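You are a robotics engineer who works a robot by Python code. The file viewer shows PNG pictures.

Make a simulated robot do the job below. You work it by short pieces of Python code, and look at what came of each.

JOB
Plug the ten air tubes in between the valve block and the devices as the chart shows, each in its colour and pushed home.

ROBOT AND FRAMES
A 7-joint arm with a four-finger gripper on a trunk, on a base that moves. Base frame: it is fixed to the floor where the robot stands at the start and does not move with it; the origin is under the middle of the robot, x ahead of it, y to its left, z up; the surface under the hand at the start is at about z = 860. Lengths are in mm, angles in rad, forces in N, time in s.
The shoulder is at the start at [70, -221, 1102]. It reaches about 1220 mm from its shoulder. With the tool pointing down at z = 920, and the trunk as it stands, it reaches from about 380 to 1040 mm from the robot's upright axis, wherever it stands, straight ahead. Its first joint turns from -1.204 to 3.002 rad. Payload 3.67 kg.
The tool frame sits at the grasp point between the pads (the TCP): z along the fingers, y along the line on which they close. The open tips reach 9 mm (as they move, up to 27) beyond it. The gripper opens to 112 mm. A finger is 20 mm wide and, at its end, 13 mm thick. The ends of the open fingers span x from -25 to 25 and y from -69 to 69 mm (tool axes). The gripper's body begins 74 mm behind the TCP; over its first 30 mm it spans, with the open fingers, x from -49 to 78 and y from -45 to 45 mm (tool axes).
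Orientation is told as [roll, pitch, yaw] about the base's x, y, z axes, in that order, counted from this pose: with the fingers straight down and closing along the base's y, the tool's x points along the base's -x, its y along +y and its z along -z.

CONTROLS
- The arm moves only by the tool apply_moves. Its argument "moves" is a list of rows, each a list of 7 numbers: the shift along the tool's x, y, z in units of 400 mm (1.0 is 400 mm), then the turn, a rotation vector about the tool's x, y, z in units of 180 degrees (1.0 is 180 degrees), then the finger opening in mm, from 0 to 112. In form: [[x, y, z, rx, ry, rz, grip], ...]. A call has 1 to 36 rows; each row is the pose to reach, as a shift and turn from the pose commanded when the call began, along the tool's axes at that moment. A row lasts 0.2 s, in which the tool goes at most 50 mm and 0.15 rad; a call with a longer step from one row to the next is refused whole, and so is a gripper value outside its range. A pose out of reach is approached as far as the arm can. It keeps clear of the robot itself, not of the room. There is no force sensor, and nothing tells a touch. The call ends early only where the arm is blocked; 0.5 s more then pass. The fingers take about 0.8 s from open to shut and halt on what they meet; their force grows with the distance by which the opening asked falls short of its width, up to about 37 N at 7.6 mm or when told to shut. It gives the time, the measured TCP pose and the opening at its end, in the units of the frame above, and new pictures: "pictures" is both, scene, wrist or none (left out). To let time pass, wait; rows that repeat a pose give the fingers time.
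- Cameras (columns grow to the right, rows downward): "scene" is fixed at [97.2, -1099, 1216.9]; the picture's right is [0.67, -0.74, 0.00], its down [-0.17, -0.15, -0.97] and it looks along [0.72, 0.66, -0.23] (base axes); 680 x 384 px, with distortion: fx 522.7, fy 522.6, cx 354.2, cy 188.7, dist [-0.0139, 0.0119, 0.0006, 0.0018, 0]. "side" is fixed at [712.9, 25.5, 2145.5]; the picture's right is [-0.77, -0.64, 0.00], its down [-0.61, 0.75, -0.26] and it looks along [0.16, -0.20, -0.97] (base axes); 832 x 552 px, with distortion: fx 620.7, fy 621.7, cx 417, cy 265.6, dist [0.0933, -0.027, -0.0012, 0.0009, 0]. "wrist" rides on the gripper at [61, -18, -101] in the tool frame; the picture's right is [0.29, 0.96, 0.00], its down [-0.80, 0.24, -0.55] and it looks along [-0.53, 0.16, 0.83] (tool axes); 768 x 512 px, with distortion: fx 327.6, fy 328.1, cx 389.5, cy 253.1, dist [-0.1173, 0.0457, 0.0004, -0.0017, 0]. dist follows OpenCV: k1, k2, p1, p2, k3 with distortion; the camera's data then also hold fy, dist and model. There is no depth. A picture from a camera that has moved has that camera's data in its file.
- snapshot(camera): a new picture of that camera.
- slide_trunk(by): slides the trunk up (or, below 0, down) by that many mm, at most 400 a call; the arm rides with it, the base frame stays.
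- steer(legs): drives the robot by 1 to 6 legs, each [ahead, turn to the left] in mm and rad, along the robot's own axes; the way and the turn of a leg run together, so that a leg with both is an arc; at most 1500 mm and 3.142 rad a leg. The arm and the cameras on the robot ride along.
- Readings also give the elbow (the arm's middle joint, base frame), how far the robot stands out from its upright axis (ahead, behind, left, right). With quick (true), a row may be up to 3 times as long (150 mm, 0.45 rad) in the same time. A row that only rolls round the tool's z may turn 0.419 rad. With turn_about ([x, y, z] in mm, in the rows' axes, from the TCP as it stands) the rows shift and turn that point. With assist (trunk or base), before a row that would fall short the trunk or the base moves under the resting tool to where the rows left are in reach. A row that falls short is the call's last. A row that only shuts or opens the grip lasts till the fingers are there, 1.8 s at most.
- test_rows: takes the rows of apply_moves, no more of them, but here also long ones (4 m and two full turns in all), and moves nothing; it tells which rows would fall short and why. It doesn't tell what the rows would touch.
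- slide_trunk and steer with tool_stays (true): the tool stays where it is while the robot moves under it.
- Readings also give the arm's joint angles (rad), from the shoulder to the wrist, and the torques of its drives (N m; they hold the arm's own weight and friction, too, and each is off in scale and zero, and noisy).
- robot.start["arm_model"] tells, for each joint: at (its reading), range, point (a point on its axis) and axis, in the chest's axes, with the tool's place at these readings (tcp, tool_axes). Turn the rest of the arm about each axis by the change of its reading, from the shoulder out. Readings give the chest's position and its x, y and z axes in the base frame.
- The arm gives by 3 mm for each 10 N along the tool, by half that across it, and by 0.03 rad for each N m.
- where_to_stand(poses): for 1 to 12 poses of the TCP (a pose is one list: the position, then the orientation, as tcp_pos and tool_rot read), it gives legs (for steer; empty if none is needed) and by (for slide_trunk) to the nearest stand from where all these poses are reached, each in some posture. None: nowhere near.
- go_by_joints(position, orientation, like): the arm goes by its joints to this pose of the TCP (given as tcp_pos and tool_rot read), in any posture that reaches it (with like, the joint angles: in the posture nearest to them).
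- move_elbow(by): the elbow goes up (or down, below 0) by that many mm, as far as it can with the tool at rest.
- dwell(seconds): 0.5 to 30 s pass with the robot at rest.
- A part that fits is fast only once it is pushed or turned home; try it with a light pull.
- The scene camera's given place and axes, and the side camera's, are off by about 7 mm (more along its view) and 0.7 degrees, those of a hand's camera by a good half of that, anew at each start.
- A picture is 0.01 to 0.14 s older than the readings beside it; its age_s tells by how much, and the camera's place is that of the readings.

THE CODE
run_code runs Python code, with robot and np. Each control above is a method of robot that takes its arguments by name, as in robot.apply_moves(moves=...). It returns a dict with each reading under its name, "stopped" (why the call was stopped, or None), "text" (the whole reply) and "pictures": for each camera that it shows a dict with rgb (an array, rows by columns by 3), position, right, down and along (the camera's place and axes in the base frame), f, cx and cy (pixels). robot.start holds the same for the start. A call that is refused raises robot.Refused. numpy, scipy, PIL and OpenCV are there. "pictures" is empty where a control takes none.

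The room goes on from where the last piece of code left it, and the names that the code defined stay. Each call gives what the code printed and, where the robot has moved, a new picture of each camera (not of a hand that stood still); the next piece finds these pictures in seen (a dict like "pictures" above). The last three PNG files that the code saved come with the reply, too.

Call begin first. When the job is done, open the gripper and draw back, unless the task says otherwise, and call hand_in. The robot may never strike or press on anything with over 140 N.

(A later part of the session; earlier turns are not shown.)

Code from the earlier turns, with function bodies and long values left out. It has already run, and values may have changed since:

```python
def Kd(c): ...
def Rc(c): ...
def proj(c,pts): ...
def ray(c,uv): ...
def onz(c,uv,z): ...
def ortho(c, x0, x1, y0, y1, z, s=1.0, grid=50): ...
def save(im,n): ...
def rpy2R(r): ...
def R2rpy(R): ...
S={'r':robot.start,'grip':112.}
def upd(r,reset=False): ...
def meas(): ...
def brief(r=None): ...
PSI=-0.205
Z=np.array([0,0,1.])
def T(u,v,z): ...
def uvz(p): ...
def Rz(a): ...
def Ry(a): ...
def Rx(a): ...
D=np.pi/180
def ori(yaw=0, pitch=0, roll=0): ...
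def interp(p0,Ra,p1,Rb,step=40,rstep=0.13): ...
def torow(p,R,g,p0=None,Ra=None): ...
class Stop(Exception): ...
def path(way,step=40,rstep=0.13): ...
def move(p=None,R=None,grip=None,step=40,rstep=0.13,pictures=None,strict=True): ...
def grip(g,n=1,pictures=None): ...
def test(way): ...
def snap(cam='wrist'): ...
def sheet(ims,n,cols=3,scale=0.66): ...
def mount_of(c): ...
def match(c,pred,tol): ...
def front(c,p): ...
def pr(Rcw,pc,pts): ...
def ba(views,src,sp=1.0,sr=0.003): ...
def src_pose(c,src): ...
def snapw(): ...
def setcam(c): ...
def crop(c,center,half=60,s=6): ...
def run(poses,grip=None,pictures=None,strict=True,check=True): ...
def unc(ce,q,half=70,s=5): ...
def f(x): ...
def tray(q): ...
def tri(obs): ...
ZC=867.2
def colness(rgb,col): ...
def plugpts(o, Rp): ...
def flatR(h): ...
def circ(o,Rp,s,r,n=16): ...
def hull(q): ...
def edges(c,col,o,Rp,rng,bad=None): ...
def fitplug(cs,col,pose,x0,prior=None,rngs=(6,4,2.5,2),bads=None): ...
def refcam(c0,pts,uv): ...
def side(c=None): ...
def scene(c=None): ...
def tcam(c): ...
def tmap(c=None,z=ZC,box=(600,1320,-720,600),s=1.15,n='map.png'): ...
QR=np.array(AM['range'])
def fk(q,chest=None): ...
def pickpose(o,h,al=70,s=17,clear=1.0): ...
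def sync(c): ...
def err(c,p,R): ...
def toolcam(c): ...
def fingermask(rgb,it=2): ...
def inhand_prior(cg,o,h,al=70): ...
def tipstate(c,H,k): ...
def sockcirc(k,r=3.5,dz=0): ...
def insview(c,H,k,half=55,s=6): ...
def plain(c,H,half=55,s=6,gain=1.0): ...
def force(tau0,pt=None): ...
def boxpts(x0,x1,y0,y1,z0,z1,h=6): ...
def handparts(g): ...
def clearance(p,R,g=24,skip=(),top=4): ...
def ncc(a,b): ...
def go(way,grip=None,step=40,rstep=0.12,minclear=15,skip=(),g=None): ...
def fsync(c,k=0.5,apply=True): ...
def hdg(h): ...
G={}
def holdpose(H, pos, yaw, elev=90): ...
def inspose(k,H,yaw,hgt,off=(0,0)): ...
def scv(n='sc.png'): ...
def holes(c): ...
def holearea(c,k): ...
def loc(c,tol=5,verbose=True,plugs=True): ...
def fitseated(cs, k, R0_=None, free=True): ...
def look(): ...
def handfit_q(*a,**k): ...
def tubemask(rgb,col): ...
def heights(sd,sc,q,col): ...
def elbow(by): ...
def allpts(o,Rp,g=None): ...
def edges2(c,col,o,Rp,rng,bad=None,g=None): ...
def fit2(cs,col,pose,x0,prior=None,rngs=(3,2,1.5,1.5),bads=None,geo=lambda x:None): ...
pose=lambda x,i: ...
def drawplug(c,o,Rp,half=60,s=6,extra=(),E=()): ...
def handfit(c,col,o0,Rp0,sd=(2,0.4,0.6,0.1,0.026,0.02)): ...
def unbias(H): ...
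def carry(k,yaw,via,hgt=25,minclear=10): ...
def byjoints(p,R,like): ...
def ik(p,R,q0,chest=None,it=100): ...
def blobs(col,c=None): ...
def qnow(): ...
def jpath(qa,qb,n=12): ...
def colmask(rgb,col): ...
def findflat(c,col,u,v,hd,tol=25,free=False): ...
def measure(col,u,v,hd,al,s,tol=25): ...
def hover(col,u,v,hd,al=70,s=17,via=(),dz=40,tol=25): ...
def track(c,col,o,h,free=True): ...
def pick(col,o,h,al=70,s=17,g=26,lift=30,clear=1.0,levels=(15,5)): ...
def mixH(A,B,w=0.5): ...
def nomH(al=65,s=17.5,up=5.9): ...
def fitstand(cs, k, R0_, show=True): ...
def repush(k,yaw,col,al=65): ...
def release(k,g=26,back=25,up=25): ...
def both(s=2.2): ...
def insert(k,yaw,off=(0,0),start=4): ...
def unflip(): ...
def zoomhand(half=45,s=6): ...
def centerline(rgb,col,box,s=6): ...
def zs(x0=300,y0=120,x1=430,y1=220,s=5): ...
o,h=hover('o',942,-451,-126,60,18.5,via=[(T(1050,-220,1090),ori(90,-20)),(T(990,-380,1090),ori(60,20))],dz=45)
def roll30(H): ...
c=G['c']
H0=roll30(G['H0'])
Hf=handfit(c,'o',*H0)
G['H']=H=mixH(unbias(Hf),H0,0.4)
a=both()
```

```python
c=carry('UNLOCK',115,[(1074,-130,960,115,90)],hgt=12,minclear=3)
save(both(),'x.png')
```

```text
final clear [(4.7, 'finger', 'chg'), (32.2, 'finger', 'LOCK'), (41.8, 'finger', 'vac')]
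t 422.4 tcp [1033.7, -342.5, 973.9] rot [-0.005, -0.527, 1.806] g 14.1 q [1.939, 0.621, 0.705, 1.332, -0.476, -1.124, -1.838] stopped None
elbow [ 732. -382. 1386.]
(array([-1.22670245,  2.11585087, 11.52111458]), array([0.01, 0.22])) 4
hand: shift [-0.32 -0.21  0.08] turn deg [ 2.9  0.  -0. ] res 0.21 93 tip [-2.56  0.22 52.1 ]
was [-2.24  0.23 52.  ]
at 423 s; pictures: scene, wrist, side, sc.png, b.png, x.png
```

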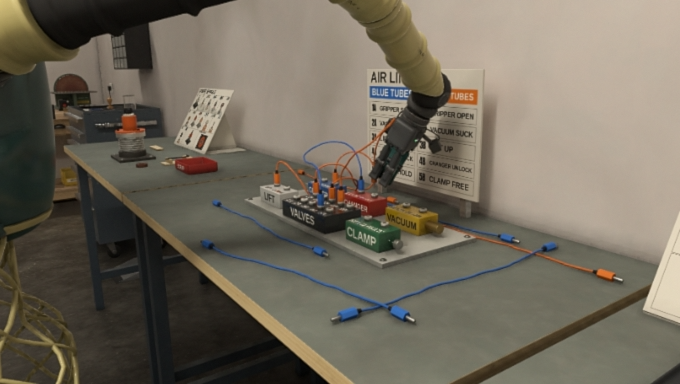

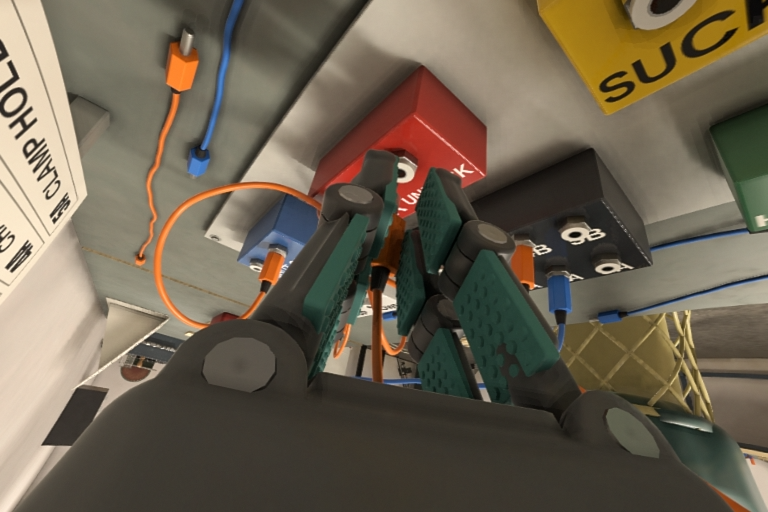

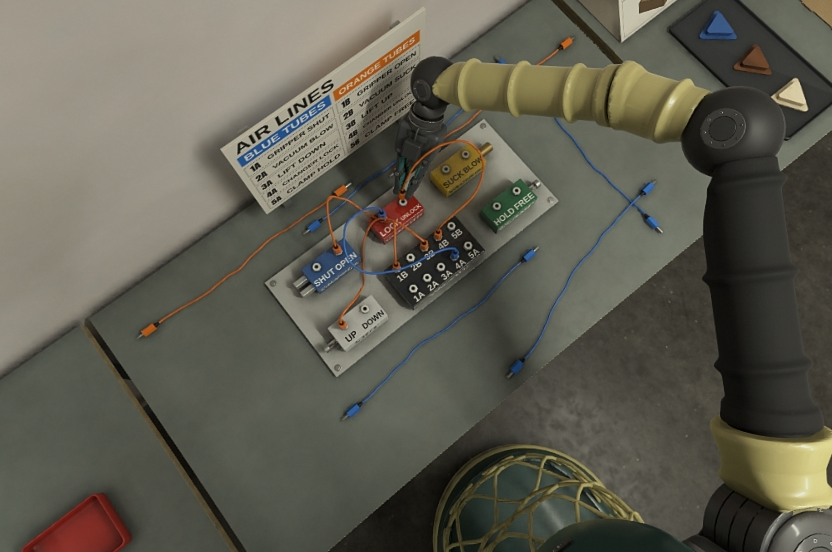

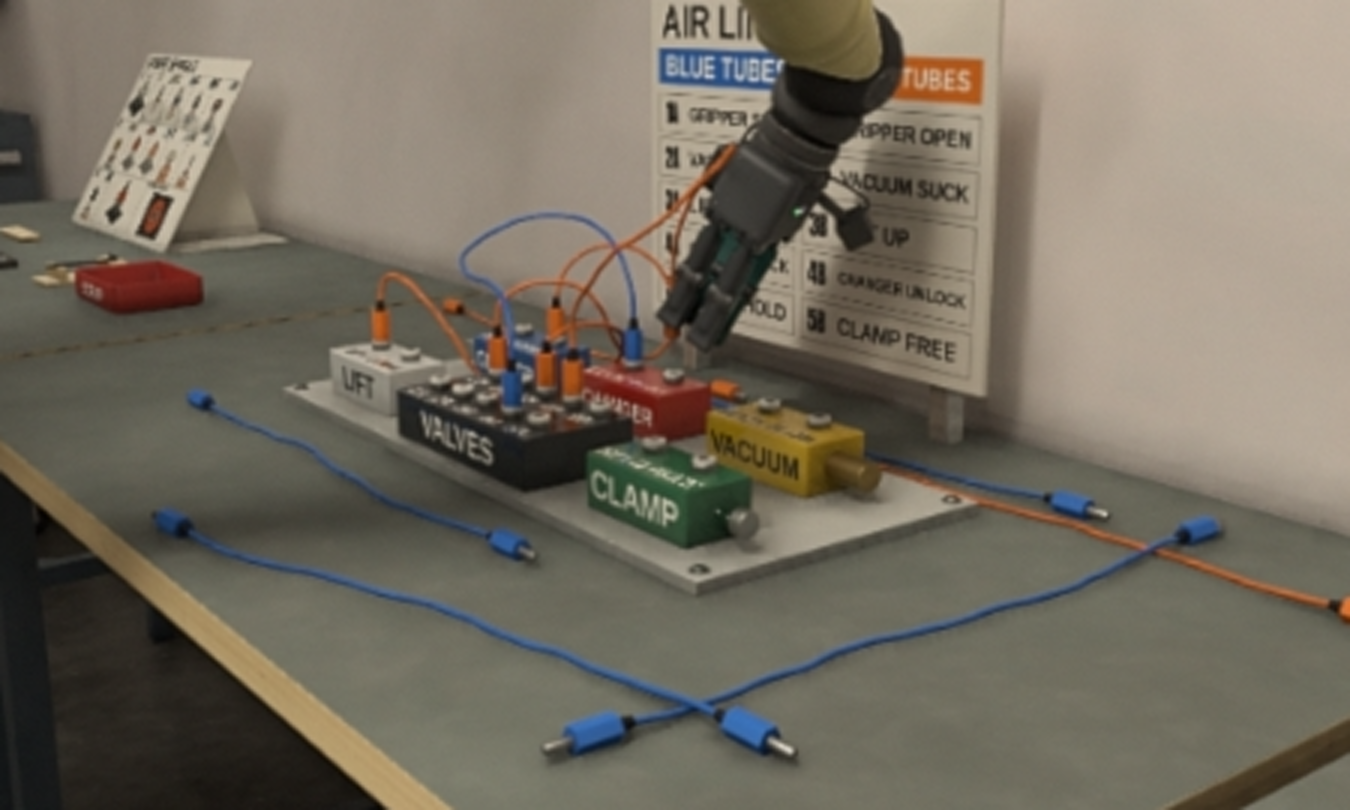

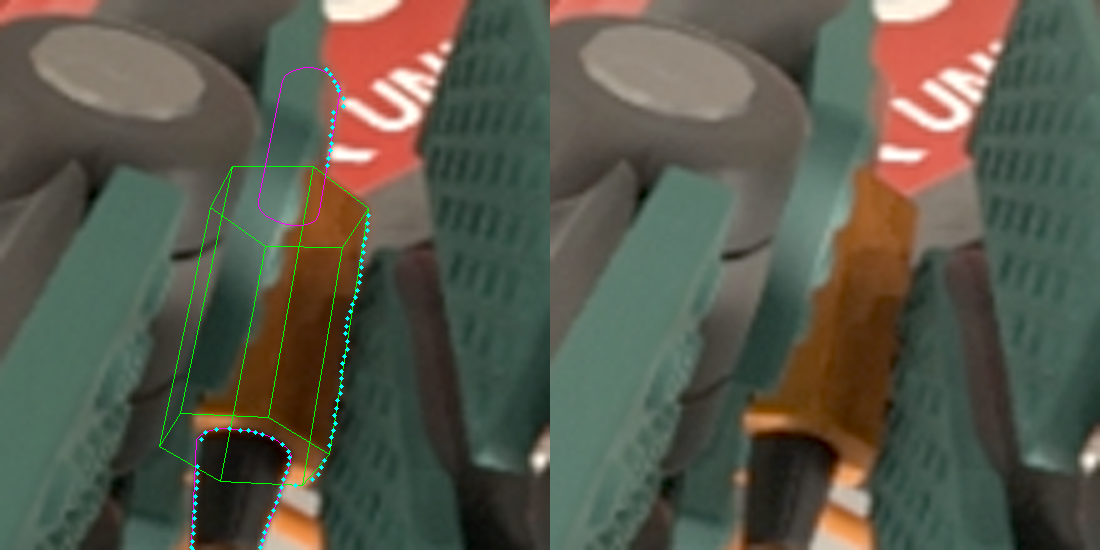

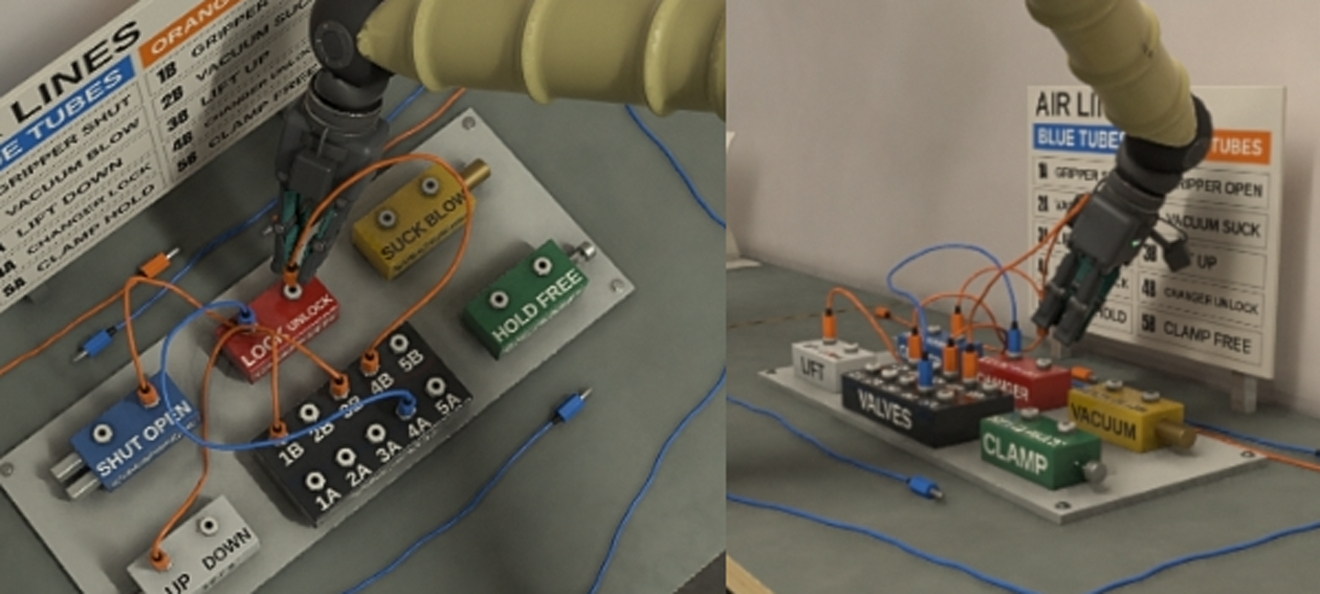

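```python
G['H']=mixH(G['H'],G['H3'],0.5);ok=insert('UNLOCK',115)
if ok:
    release('UNLOCK',g=24,back=22,up=14);save(G['seat'],'b.png')
save(both(),'x.png')
```

```text
above [-0.25 -0.22  3.84] [-0.35 -0.04] 4
above [ 0.25 -0.01  3.66] [ 0.05 -0.25] 5
-4 tip [ 0.2   0.46 -3.22] refit [-0.12  1.03 -3.08] F [-0.1  2.6  1.1] w 14.1 n 4
-9 tip [-0.06  0.89 -7.84] refit [ 0.05  0.73 -7.77] F [2.2 5.1 3.8] w 14.1 n 5
-24 tip [ -0.17   0.95 -16.83] refit [  0.56   1.37 -16.7 ] F [-2.9  2.8 15. ] w 14.1 n 3
-13.5 tip [  0.24   0.75 -16.58] refit [  0.87   1.04 -16.5 ] F [ 1.4  3.  -4. ] w 14.1 n 3
-23 tip [ -0.08   1.04 -16.62] refit [  0.57   1.48 -16.51] F [-3.3 -1.4 12.5] w 14.1 n 4
UNLOCK HOME
UNLOCK offset [0.21 0.25 0.22] roll 41.1 tilt [2.  0.8] res 0.31 106
at 433 s; pictures: scene, wrist, side, a.png, b.png, x.png
```

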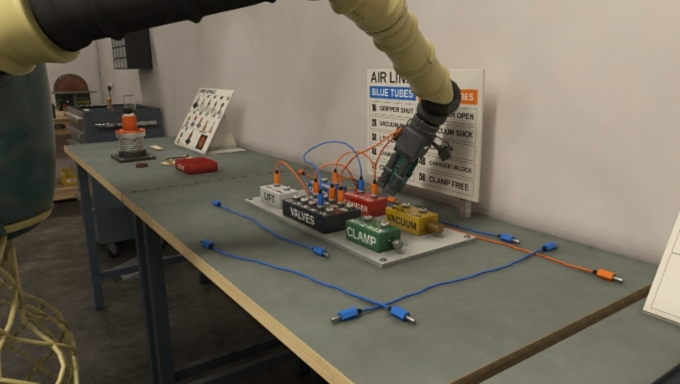

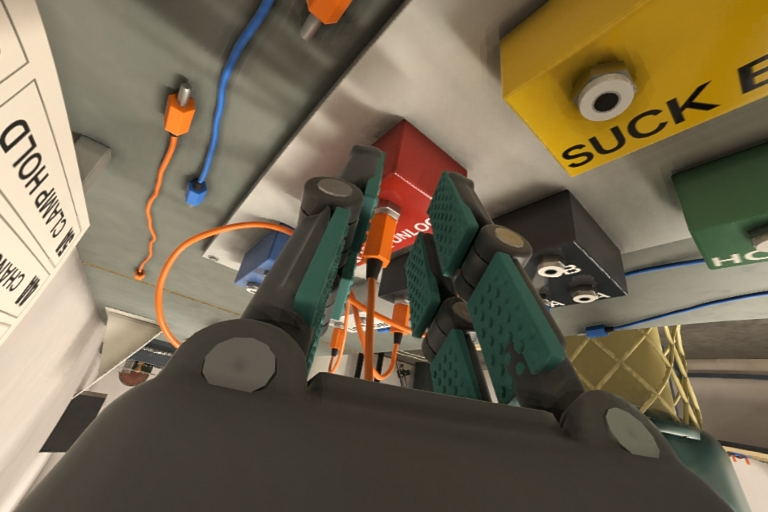

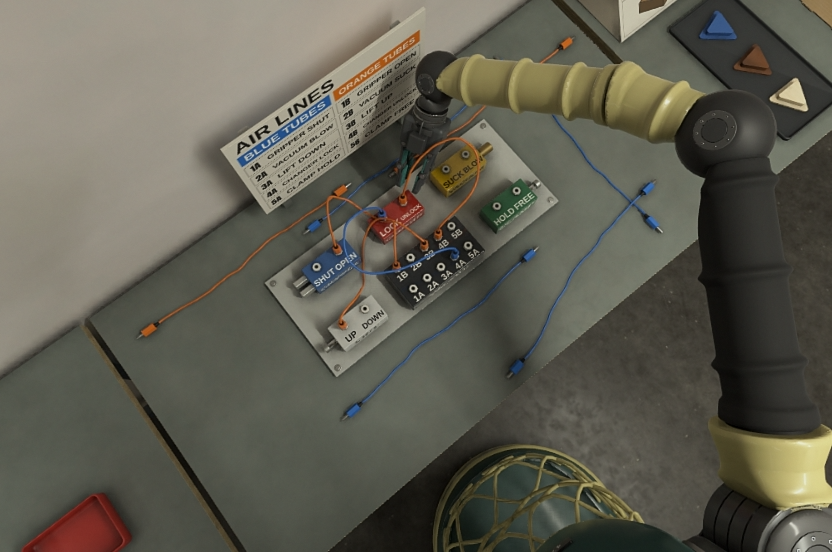

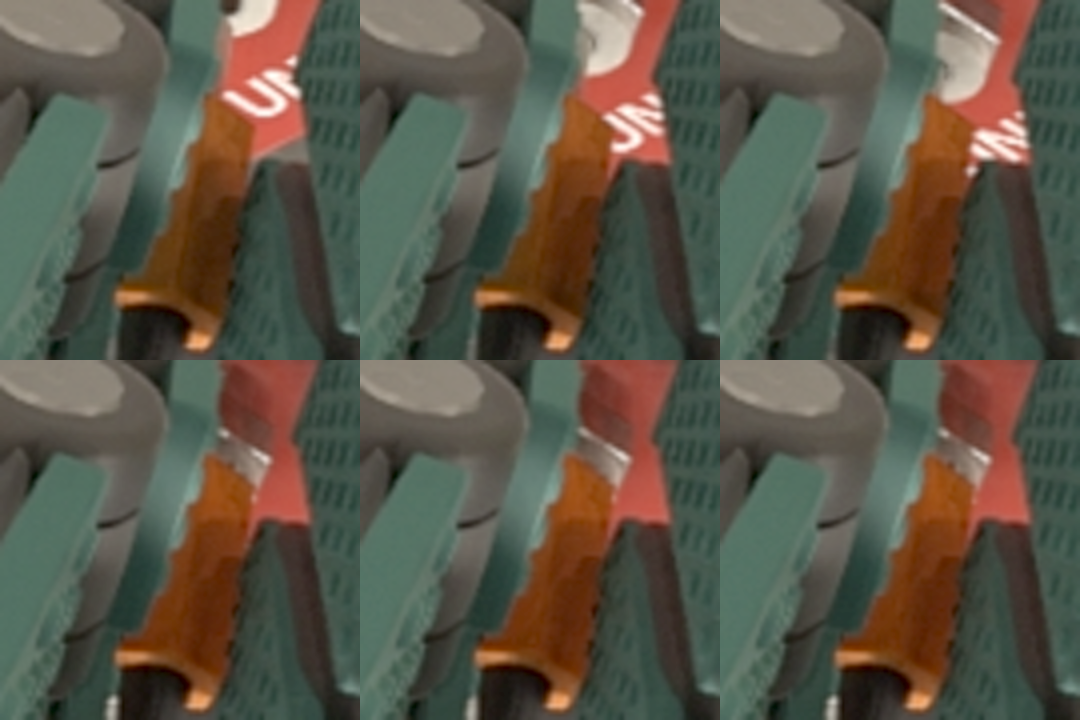

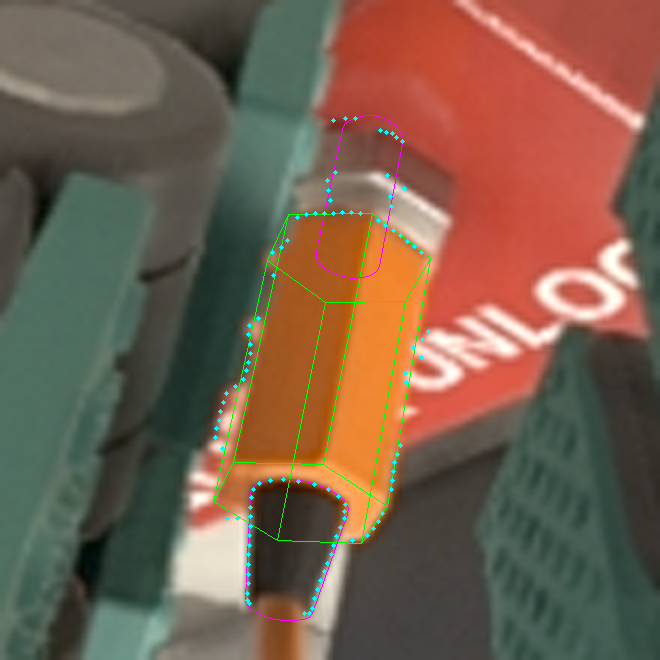

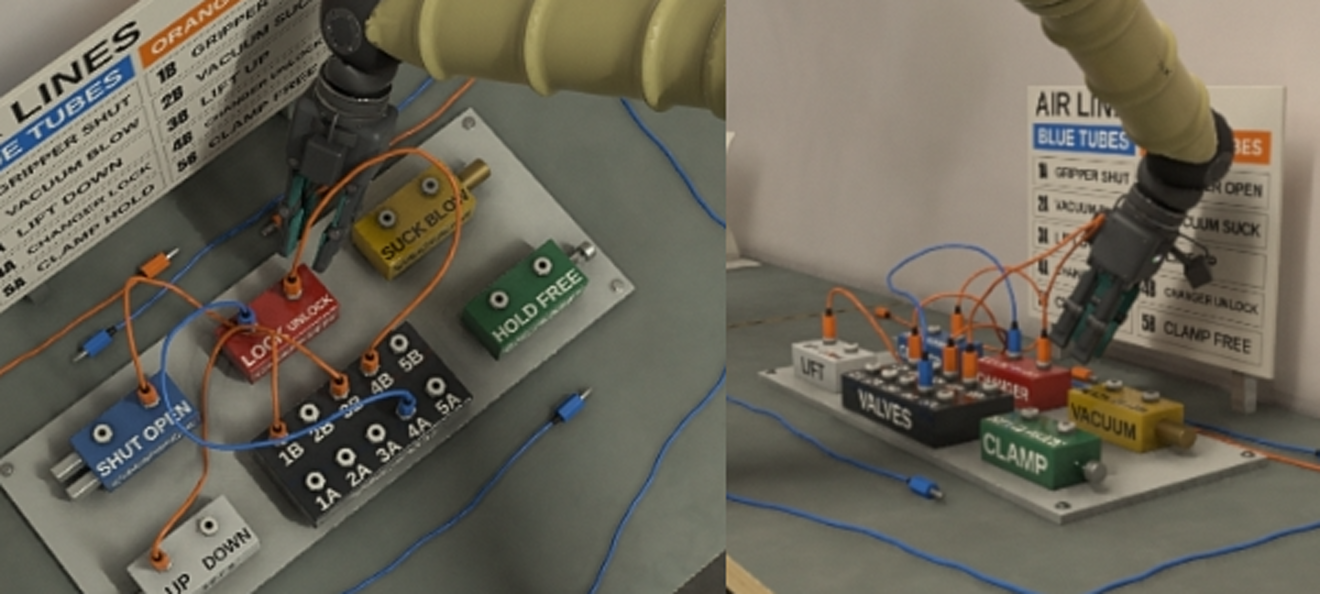

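```python
p0=uvz(S['p']);print(p0)
go([(T(1125,-175,p0[2]+3),ori(95,-25)),(T(1140,-215,p0[2]+8),ori(90,-20))],step=12,rstep=0.06,minclear=10);a=both()
go([(T(1140,-300,p0[2]+20),ori(90,-15))],step=15,rstep=0.06,minclear=10);save(np.vstack([a,both()]),'x.png')
```

```text
[1093.41677451 -145.98294303  959.93952629]
at 438 s; pictures: scene, wrist, side, x.png
```

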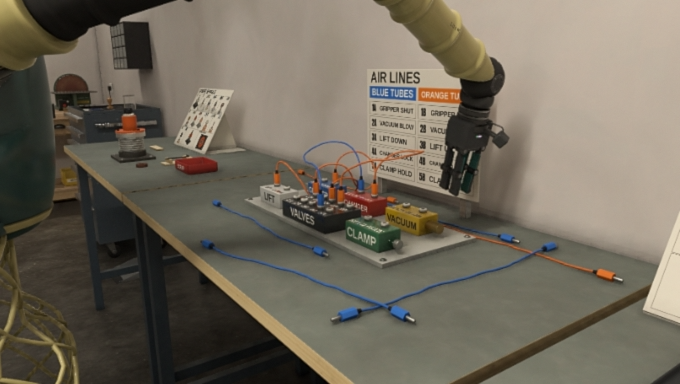

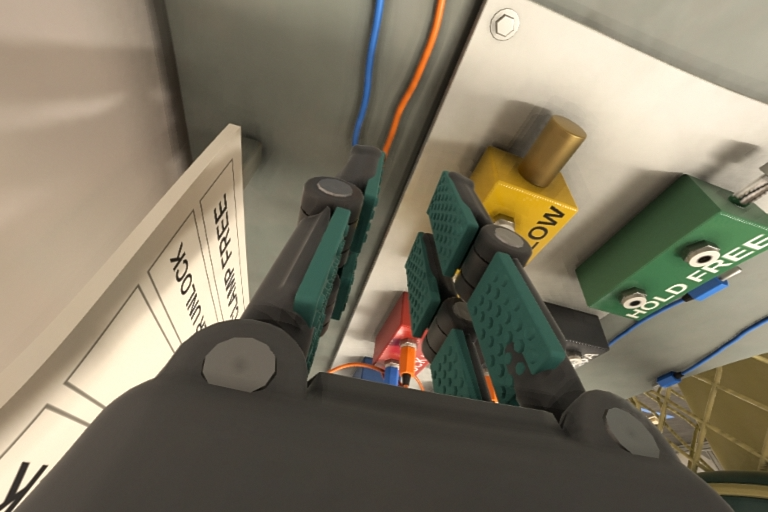

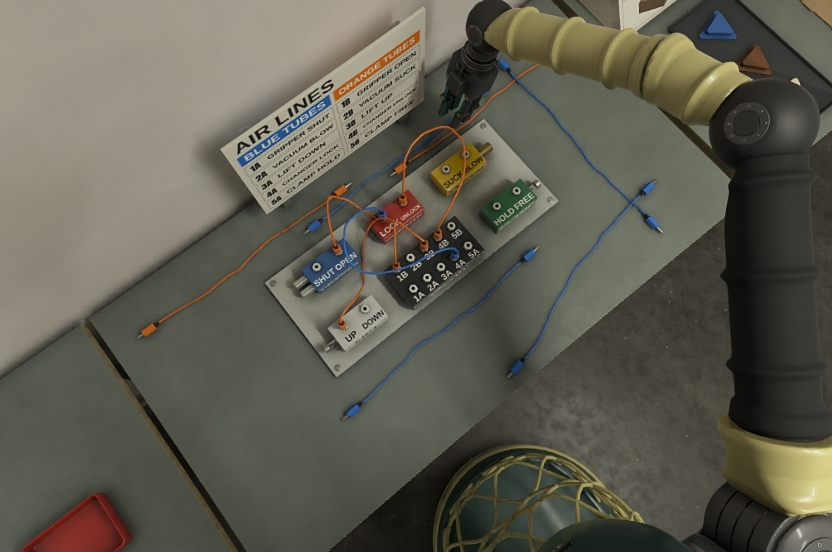

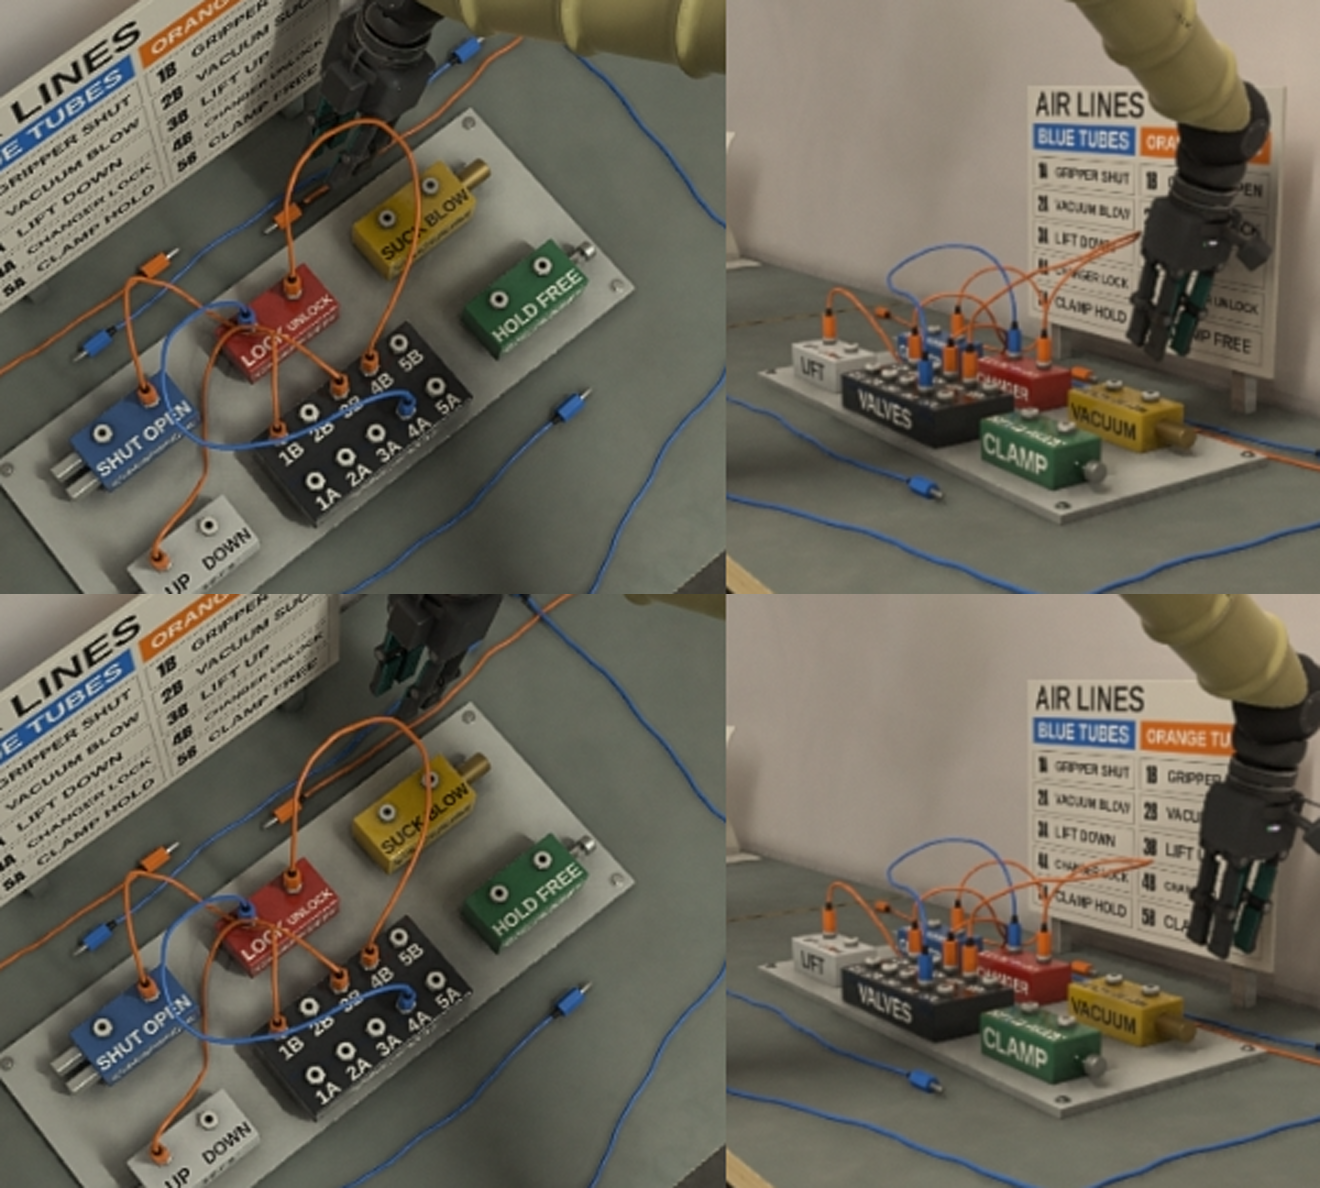

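```python
print(S['r'].keys());print({k:S['r'][k] for k in S['r'] if k not in('text','pictures')})
go([(T(1100,-380,1010),ori(90,-10)),(T(1000,-380,1180),ori(70,0))],step=35)
o=T(1198,461,ZC)+13*flatR(PSI+88*D)[:,0];p,R=pickpose(o,PSI+88*D,65,17.5)
print(clearance(p,R,26,skip=[('finger','table')]))
from scipy.spatial.transform import Rotation as Rot
brief()
```

```text
dict_keys(['stopped', 'text', 't', 'tcp_pos', 'tool_rot', 'gripper_width', 'joint angles', 'joint torques', 'elbow', "joints allow a turn about the tool's z of", 'trunk travel left (down, up)', 'robot x, y, heading', 'stands out', 'chest position', 'chest axes', 'pictures'])
{'stopped': None, 't': 437.5, 'tcp_pos': [1056.3, -525.7, 979.4], 'tool_rot': [-0.01, -0.265, 1.367], 'gripper_width': 23.6, 'joint angles': [2.018, 0.646, 0.496, 1.194, -0.553, -1.023, -1.567], 'joint torques': [41.63, -10.92, 13.69, -9.65, 0.59, 0.32, 0.0], 'elbow': [615.3, -535.2, 1411.0], "joints allow a turn about the tool's z of": [5.411, -1.571], 'trunk travel left (down, up)': [-702.0, 138.0], 'robot x, y, heading': [260.0, 69.0, -0.199], 'stands out': [948.0, 280.0, 300.0, 615.0], 'chest position': [257.1, 65.9, 1255.9], 'chest axes': [[0.9807, -0.1954, -0.0003], [0.1954, 0.9807, 0.0008], [0.0001, -0.0009, 1.0]]}
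[(19.3, 'knuckle', 'table'), (25.9, 'body', 'table'), (47.4, 'body', 'wall'), (50.6, 'wrist', 'wall')]
t 439.8 tcp [898.8, -574.8, 1177.6] rot [-0.007, -0.002, 1.014] g 23.6 q [2.608, 0.658, 0.129, 1.59, -0.719, -1.094, -1.084] stopped None
at 440 s; pictures: scene, wrist, side
```

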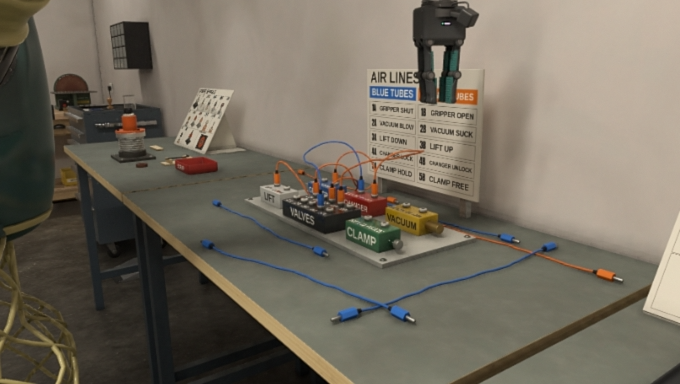

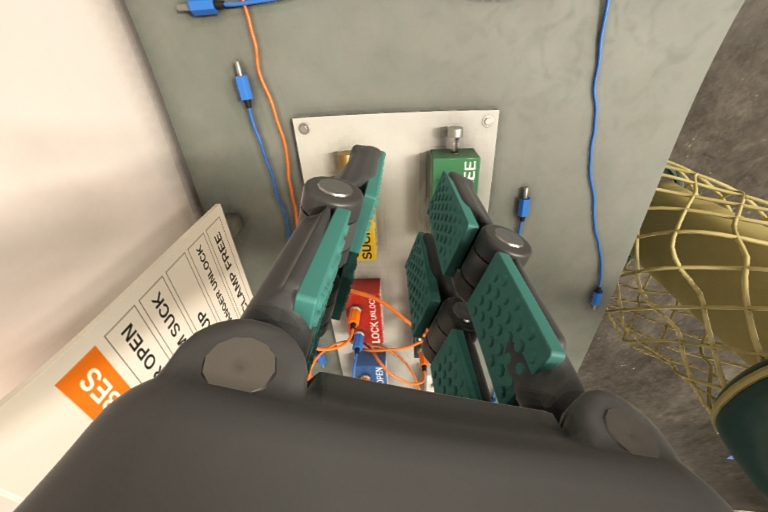

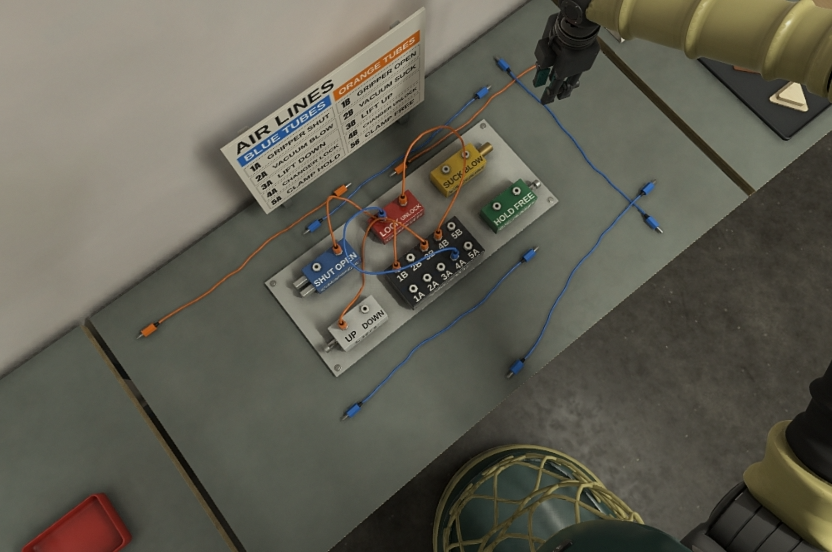

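```python
go([(T(960,0,1210),ori(0,5)),(T(1040,380,1150),ori(-75,25))],step=45);brief();print('elbow',uvz(S['r']['elbow']).round())
t=test([(p+110*Z,R),(p+40*Z,R),(p,R)]);print(t['text'])
q,e=ik(p,R,qnow());print(q.round(2),e,uvz(fk(q)[2]).round())
```

```text
t 444.9 tcp [1094.9, 161.1, 1148.7] rot [0.003, 0.436, -1.514] g 23.6 q [2.295, -0.251, 0.471, 1.246, 0.281, -0.949, 1.649] stopped None
elbow [ 708.   45. 1560.]
every row is in reach
[ 1.49 -0.17  0.76  0.56  0.49 -0.83  1.33] 2.398835663922164e-06 [[ 310.  -17. 1252.]
 [ 310. -102. 1252.]
 [ 463.  -74. 1239.]
 [ 813.   16. 1183.]
 [ 951.   77. 1134.]
 [1190.  243.  988.]
 [1192.  293.  965.]]
at 445 s; pictures: scene, wrist, side
```

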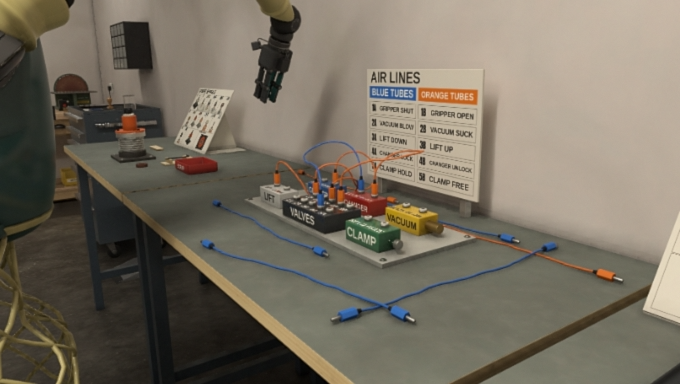

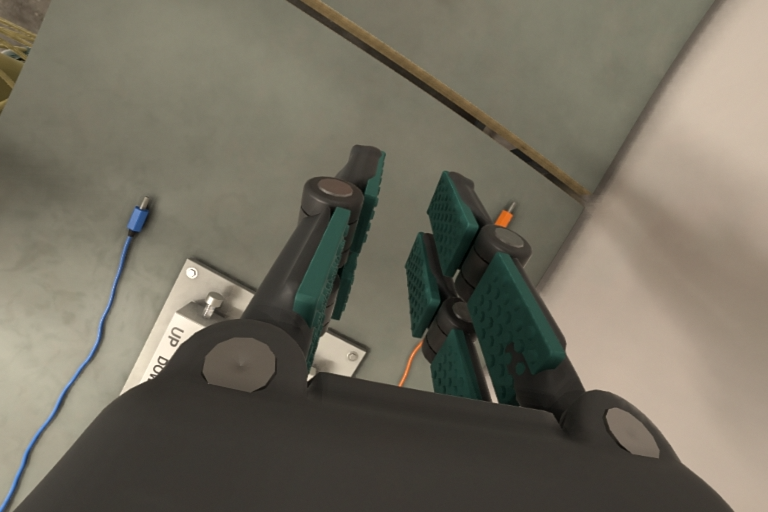

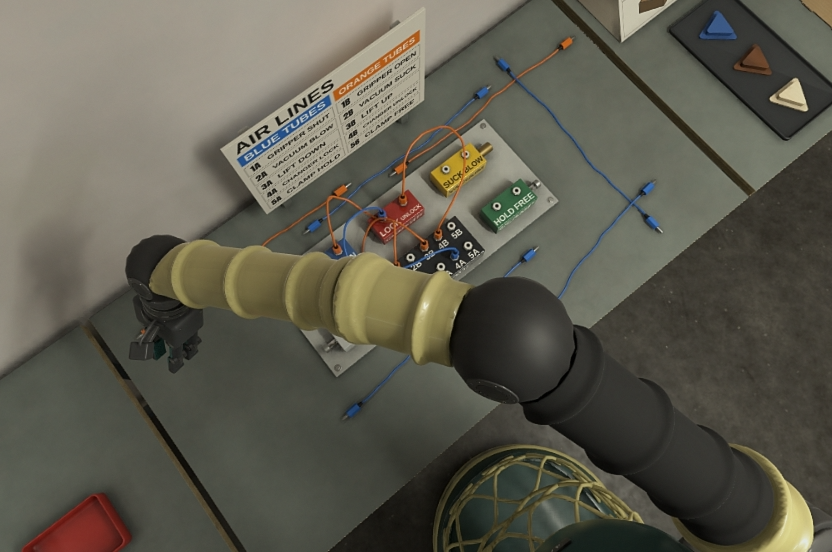

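```python
o,h=hover('o',1198,461,88,65,17.5,dz=40);print(uvz(fk(qnow())[2]).round());save(both(),'x.png')
```

```text
t 447.2 tcp [1261.9, 191.5, 934.7] rot [0.002, 1.132, -1.808] g 43.9 q [1.567, -0.152, 0.744, 0.653, 0.536, -0.801, 1.328] stopped None
elbow [ 819.    5. 1224.]
plug front [1198.4  474.9  867.2] heading 89.4 res 0.09 117
  free fit: shift [-0.  -0.2  0.2] yaw,pitch,roll [-0.1  0.7 -0.3] res 0.08
clear [(19.3, 'knuckle', 'table'), (25.9, 'body', 'table'), (45.2, 'wrist', 'wall')]
[[ 310.  -17. 1252.]
 [ 310. -102. 1252.]
 [ 464.  -77. 1251.]
 [ 820.    5. 1223.]
 [ 955.   71. 1175.]
 [1189.  245. 1028.]
 [1190.  295. 1005.]]
at 447 s; pictures: scene, wrist, side, a.png, x.png
```

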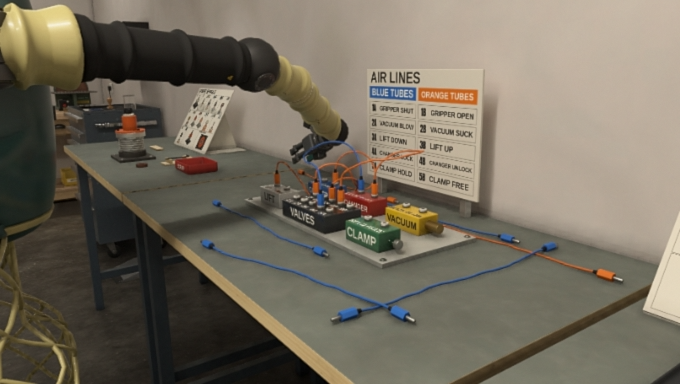

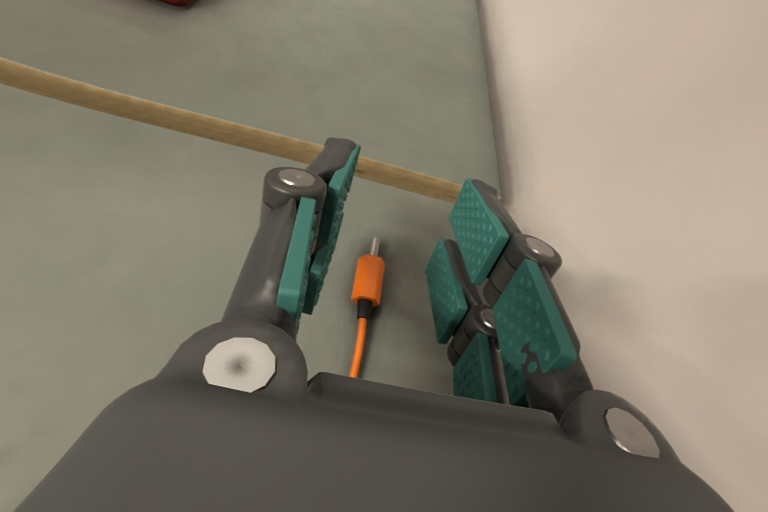

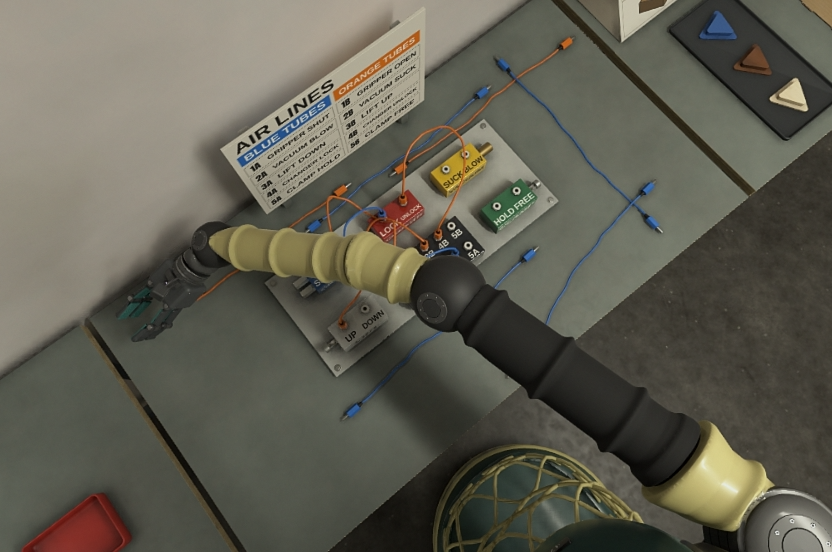

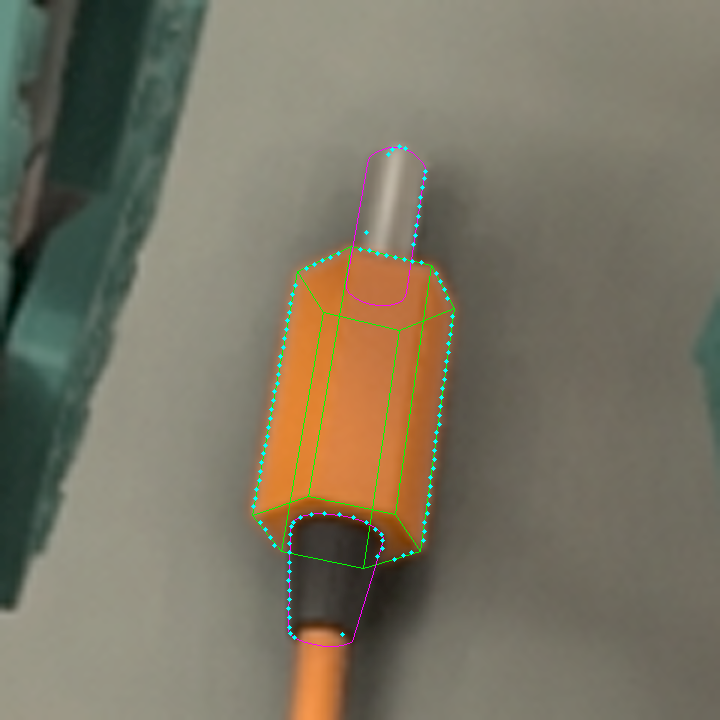

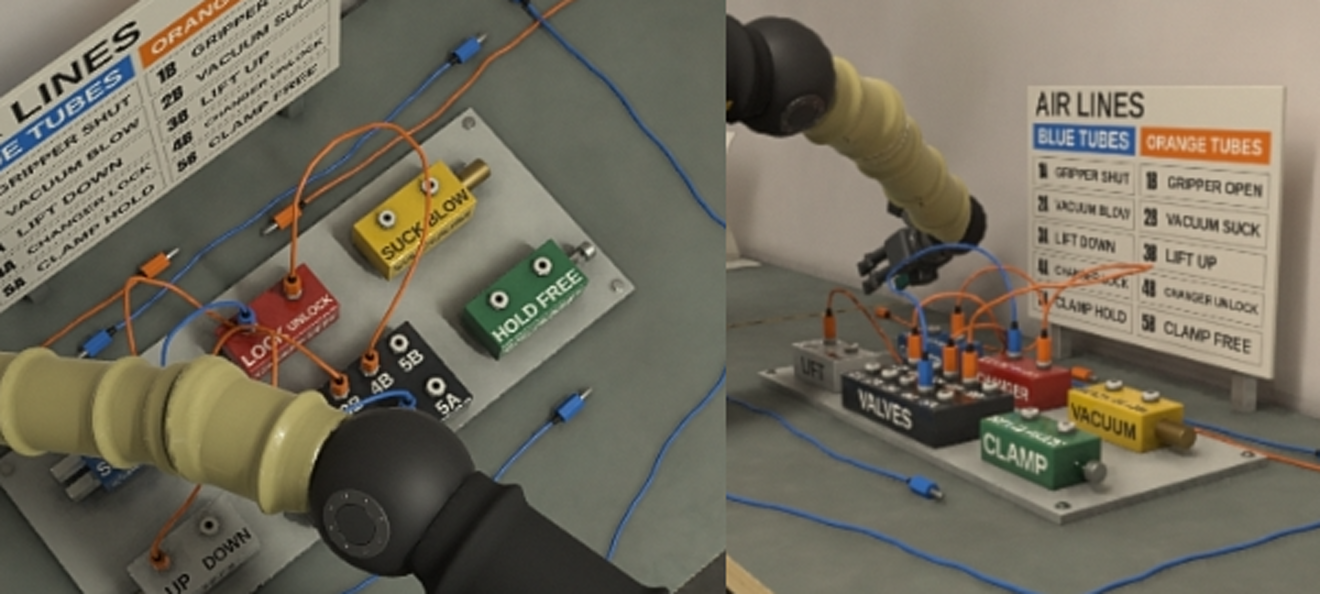

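```python
pick('o',o,h,65,17.5,g=26);G['H']=mixH(G['H'],G['H0'],0.5);brief()
```

```text
plug front [1198.6  474.2  867.2] heading 89.4 res 0.08 n 127 | free dz -0.4 ypr [-0.   0.1 -1.5] res 0.07
 err (array([ 0.47, -1.2 , -0.2 ]), array([-0.0032, -0.0015,  0.0008]))
plug front [1198.8  474.4  867.2] heading 89.5 res 0.10 n 120 | free dz -0.6 ypr [-0.1  0.2 -1.4] res 0.08
 err (array([0.54, 0.11, 0.66]), array([-0.003 , -0.0016,  0.0023]))
 err (array([-0.56,  0.12, -0.65]), array([ 0.0098, -0.0015,  0.0004])) F [-0.  -1.2  1.3]
plug front [1198.7  474.4  867.2] heading 89.5 res 0.10 n 110 | free dz -0.1 ypr [-0.1  0.8 -0.7] res 0.09
width 16.0
width 16.0
hand: shift [ 0.74 -0.28 -0.43] turn deg [ 0.2 -0.1 -0.2] res 0.18 88 tip [-5.76  0.42 53.94]
t 451.3 tcp [1262.9, 190.4, 923.1] rot [-0.001, 1.144, -1.786] g 16.0 q [1.525, -0.175, 0.733, 0.571, 0.529, -0.866, 1.33] stopped None
at 451 s; pictures: scene, wrist, side, a.png
```

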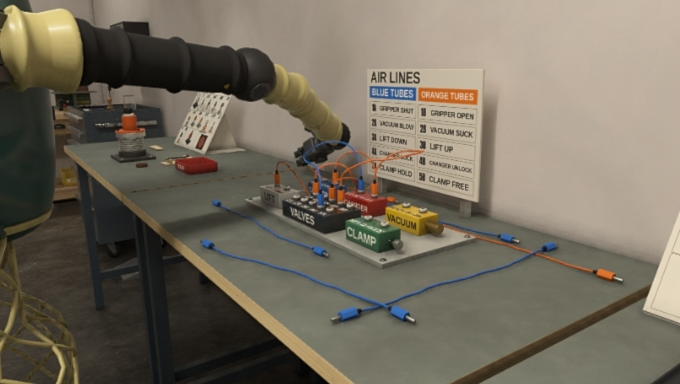

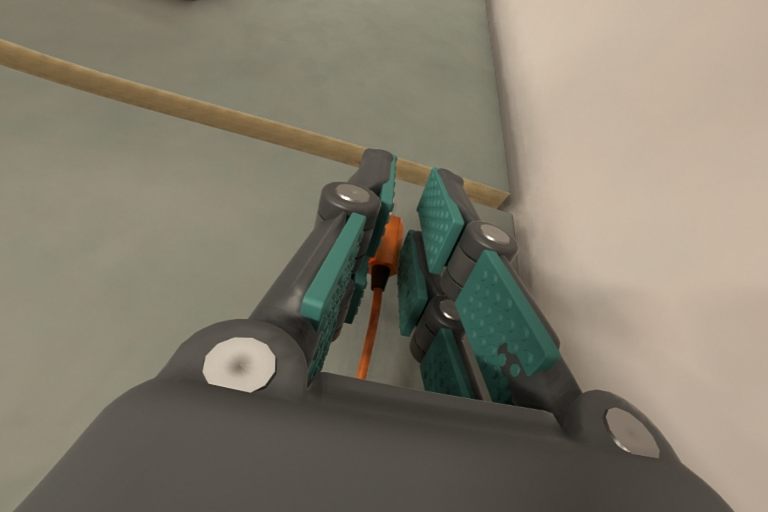

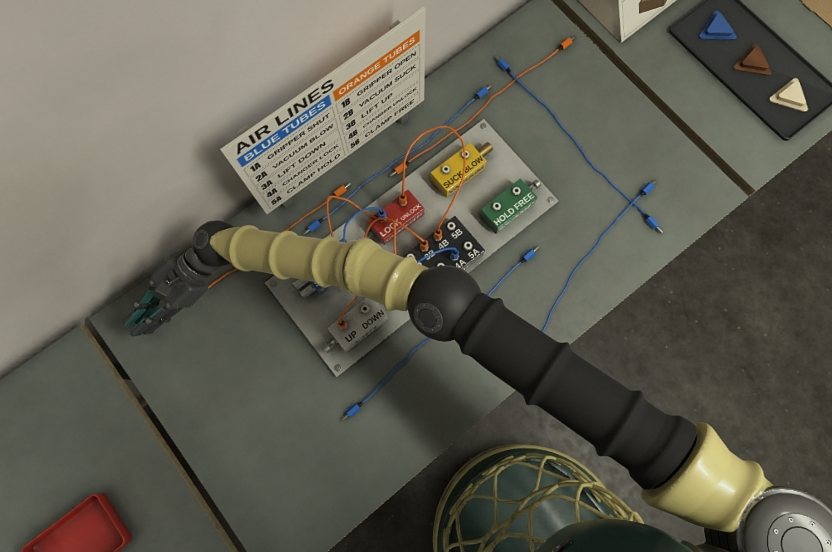

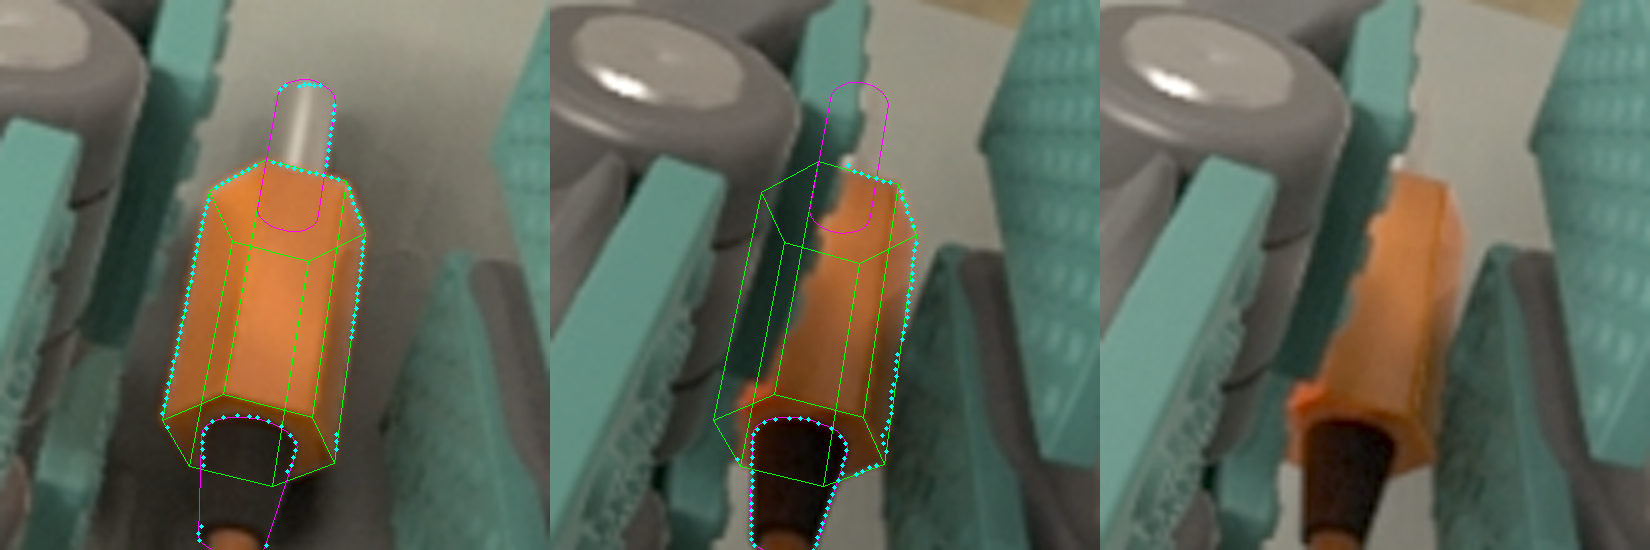

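```python
H=G['H']
go([holdpose(H,T(1170,500,1000),-90,5),holdpose(H,T(1110,520,1150),-85,12),holdpose(H,T(1000,500,1260),-80,20)],step=25,rstep=0.1);brief();print('elbow',uvz(S['r']['elbow']).round())
for yaw,el in((-90,20),(-60,20),(-60,40),(-30,20),(-90,50)):
    p,R=holdpose(H,T(795,-330,1370),yaw,el);q,e=ik(p,R,qnow());print(yaw,el,q.round(2),round(e,3))
print(QR)
```

```text
t 455.6 tcp [1080.5, 266.7, 1295.9] rot [0.001, 0.796, -1.605] g 16.0 q [2.346, -0.171, 0.693, 1.229, 0.457, -0.887, 1.719] stopped None
elbow [ 691.   14. 1591.]
-90 20 [ 2.94  0.21 -0.66  1.74  0.56 -1.65  0.79] 0.0
-60 20 [ 2.94  1.01  0.29  1.59 -0.25 -1.84  1.35] 0.001
-60 40 [ 2.94  1.09  0.52  1.7  -0.61 -1.81  1.51] 0.0
-30 20 [ 2.84  0.59 -0.    1.53 -0.19 -1.98  0.54] 0.029
-90 50 [ 2.94 -0.07 -0.68  1.82  0.4  -1.39  0.79] 0.0
[[-1.15192  2.96706]
 [-0.40143  2.56563]
 [-2.56563  2.56563]
 [ 0.03491  2.51327]
 [-2.86234  2.86234]
 [-2.00713  2.00713]
 [-3.00197  3.00197]]
at 456 s; pictures: scene, wrist, side
```

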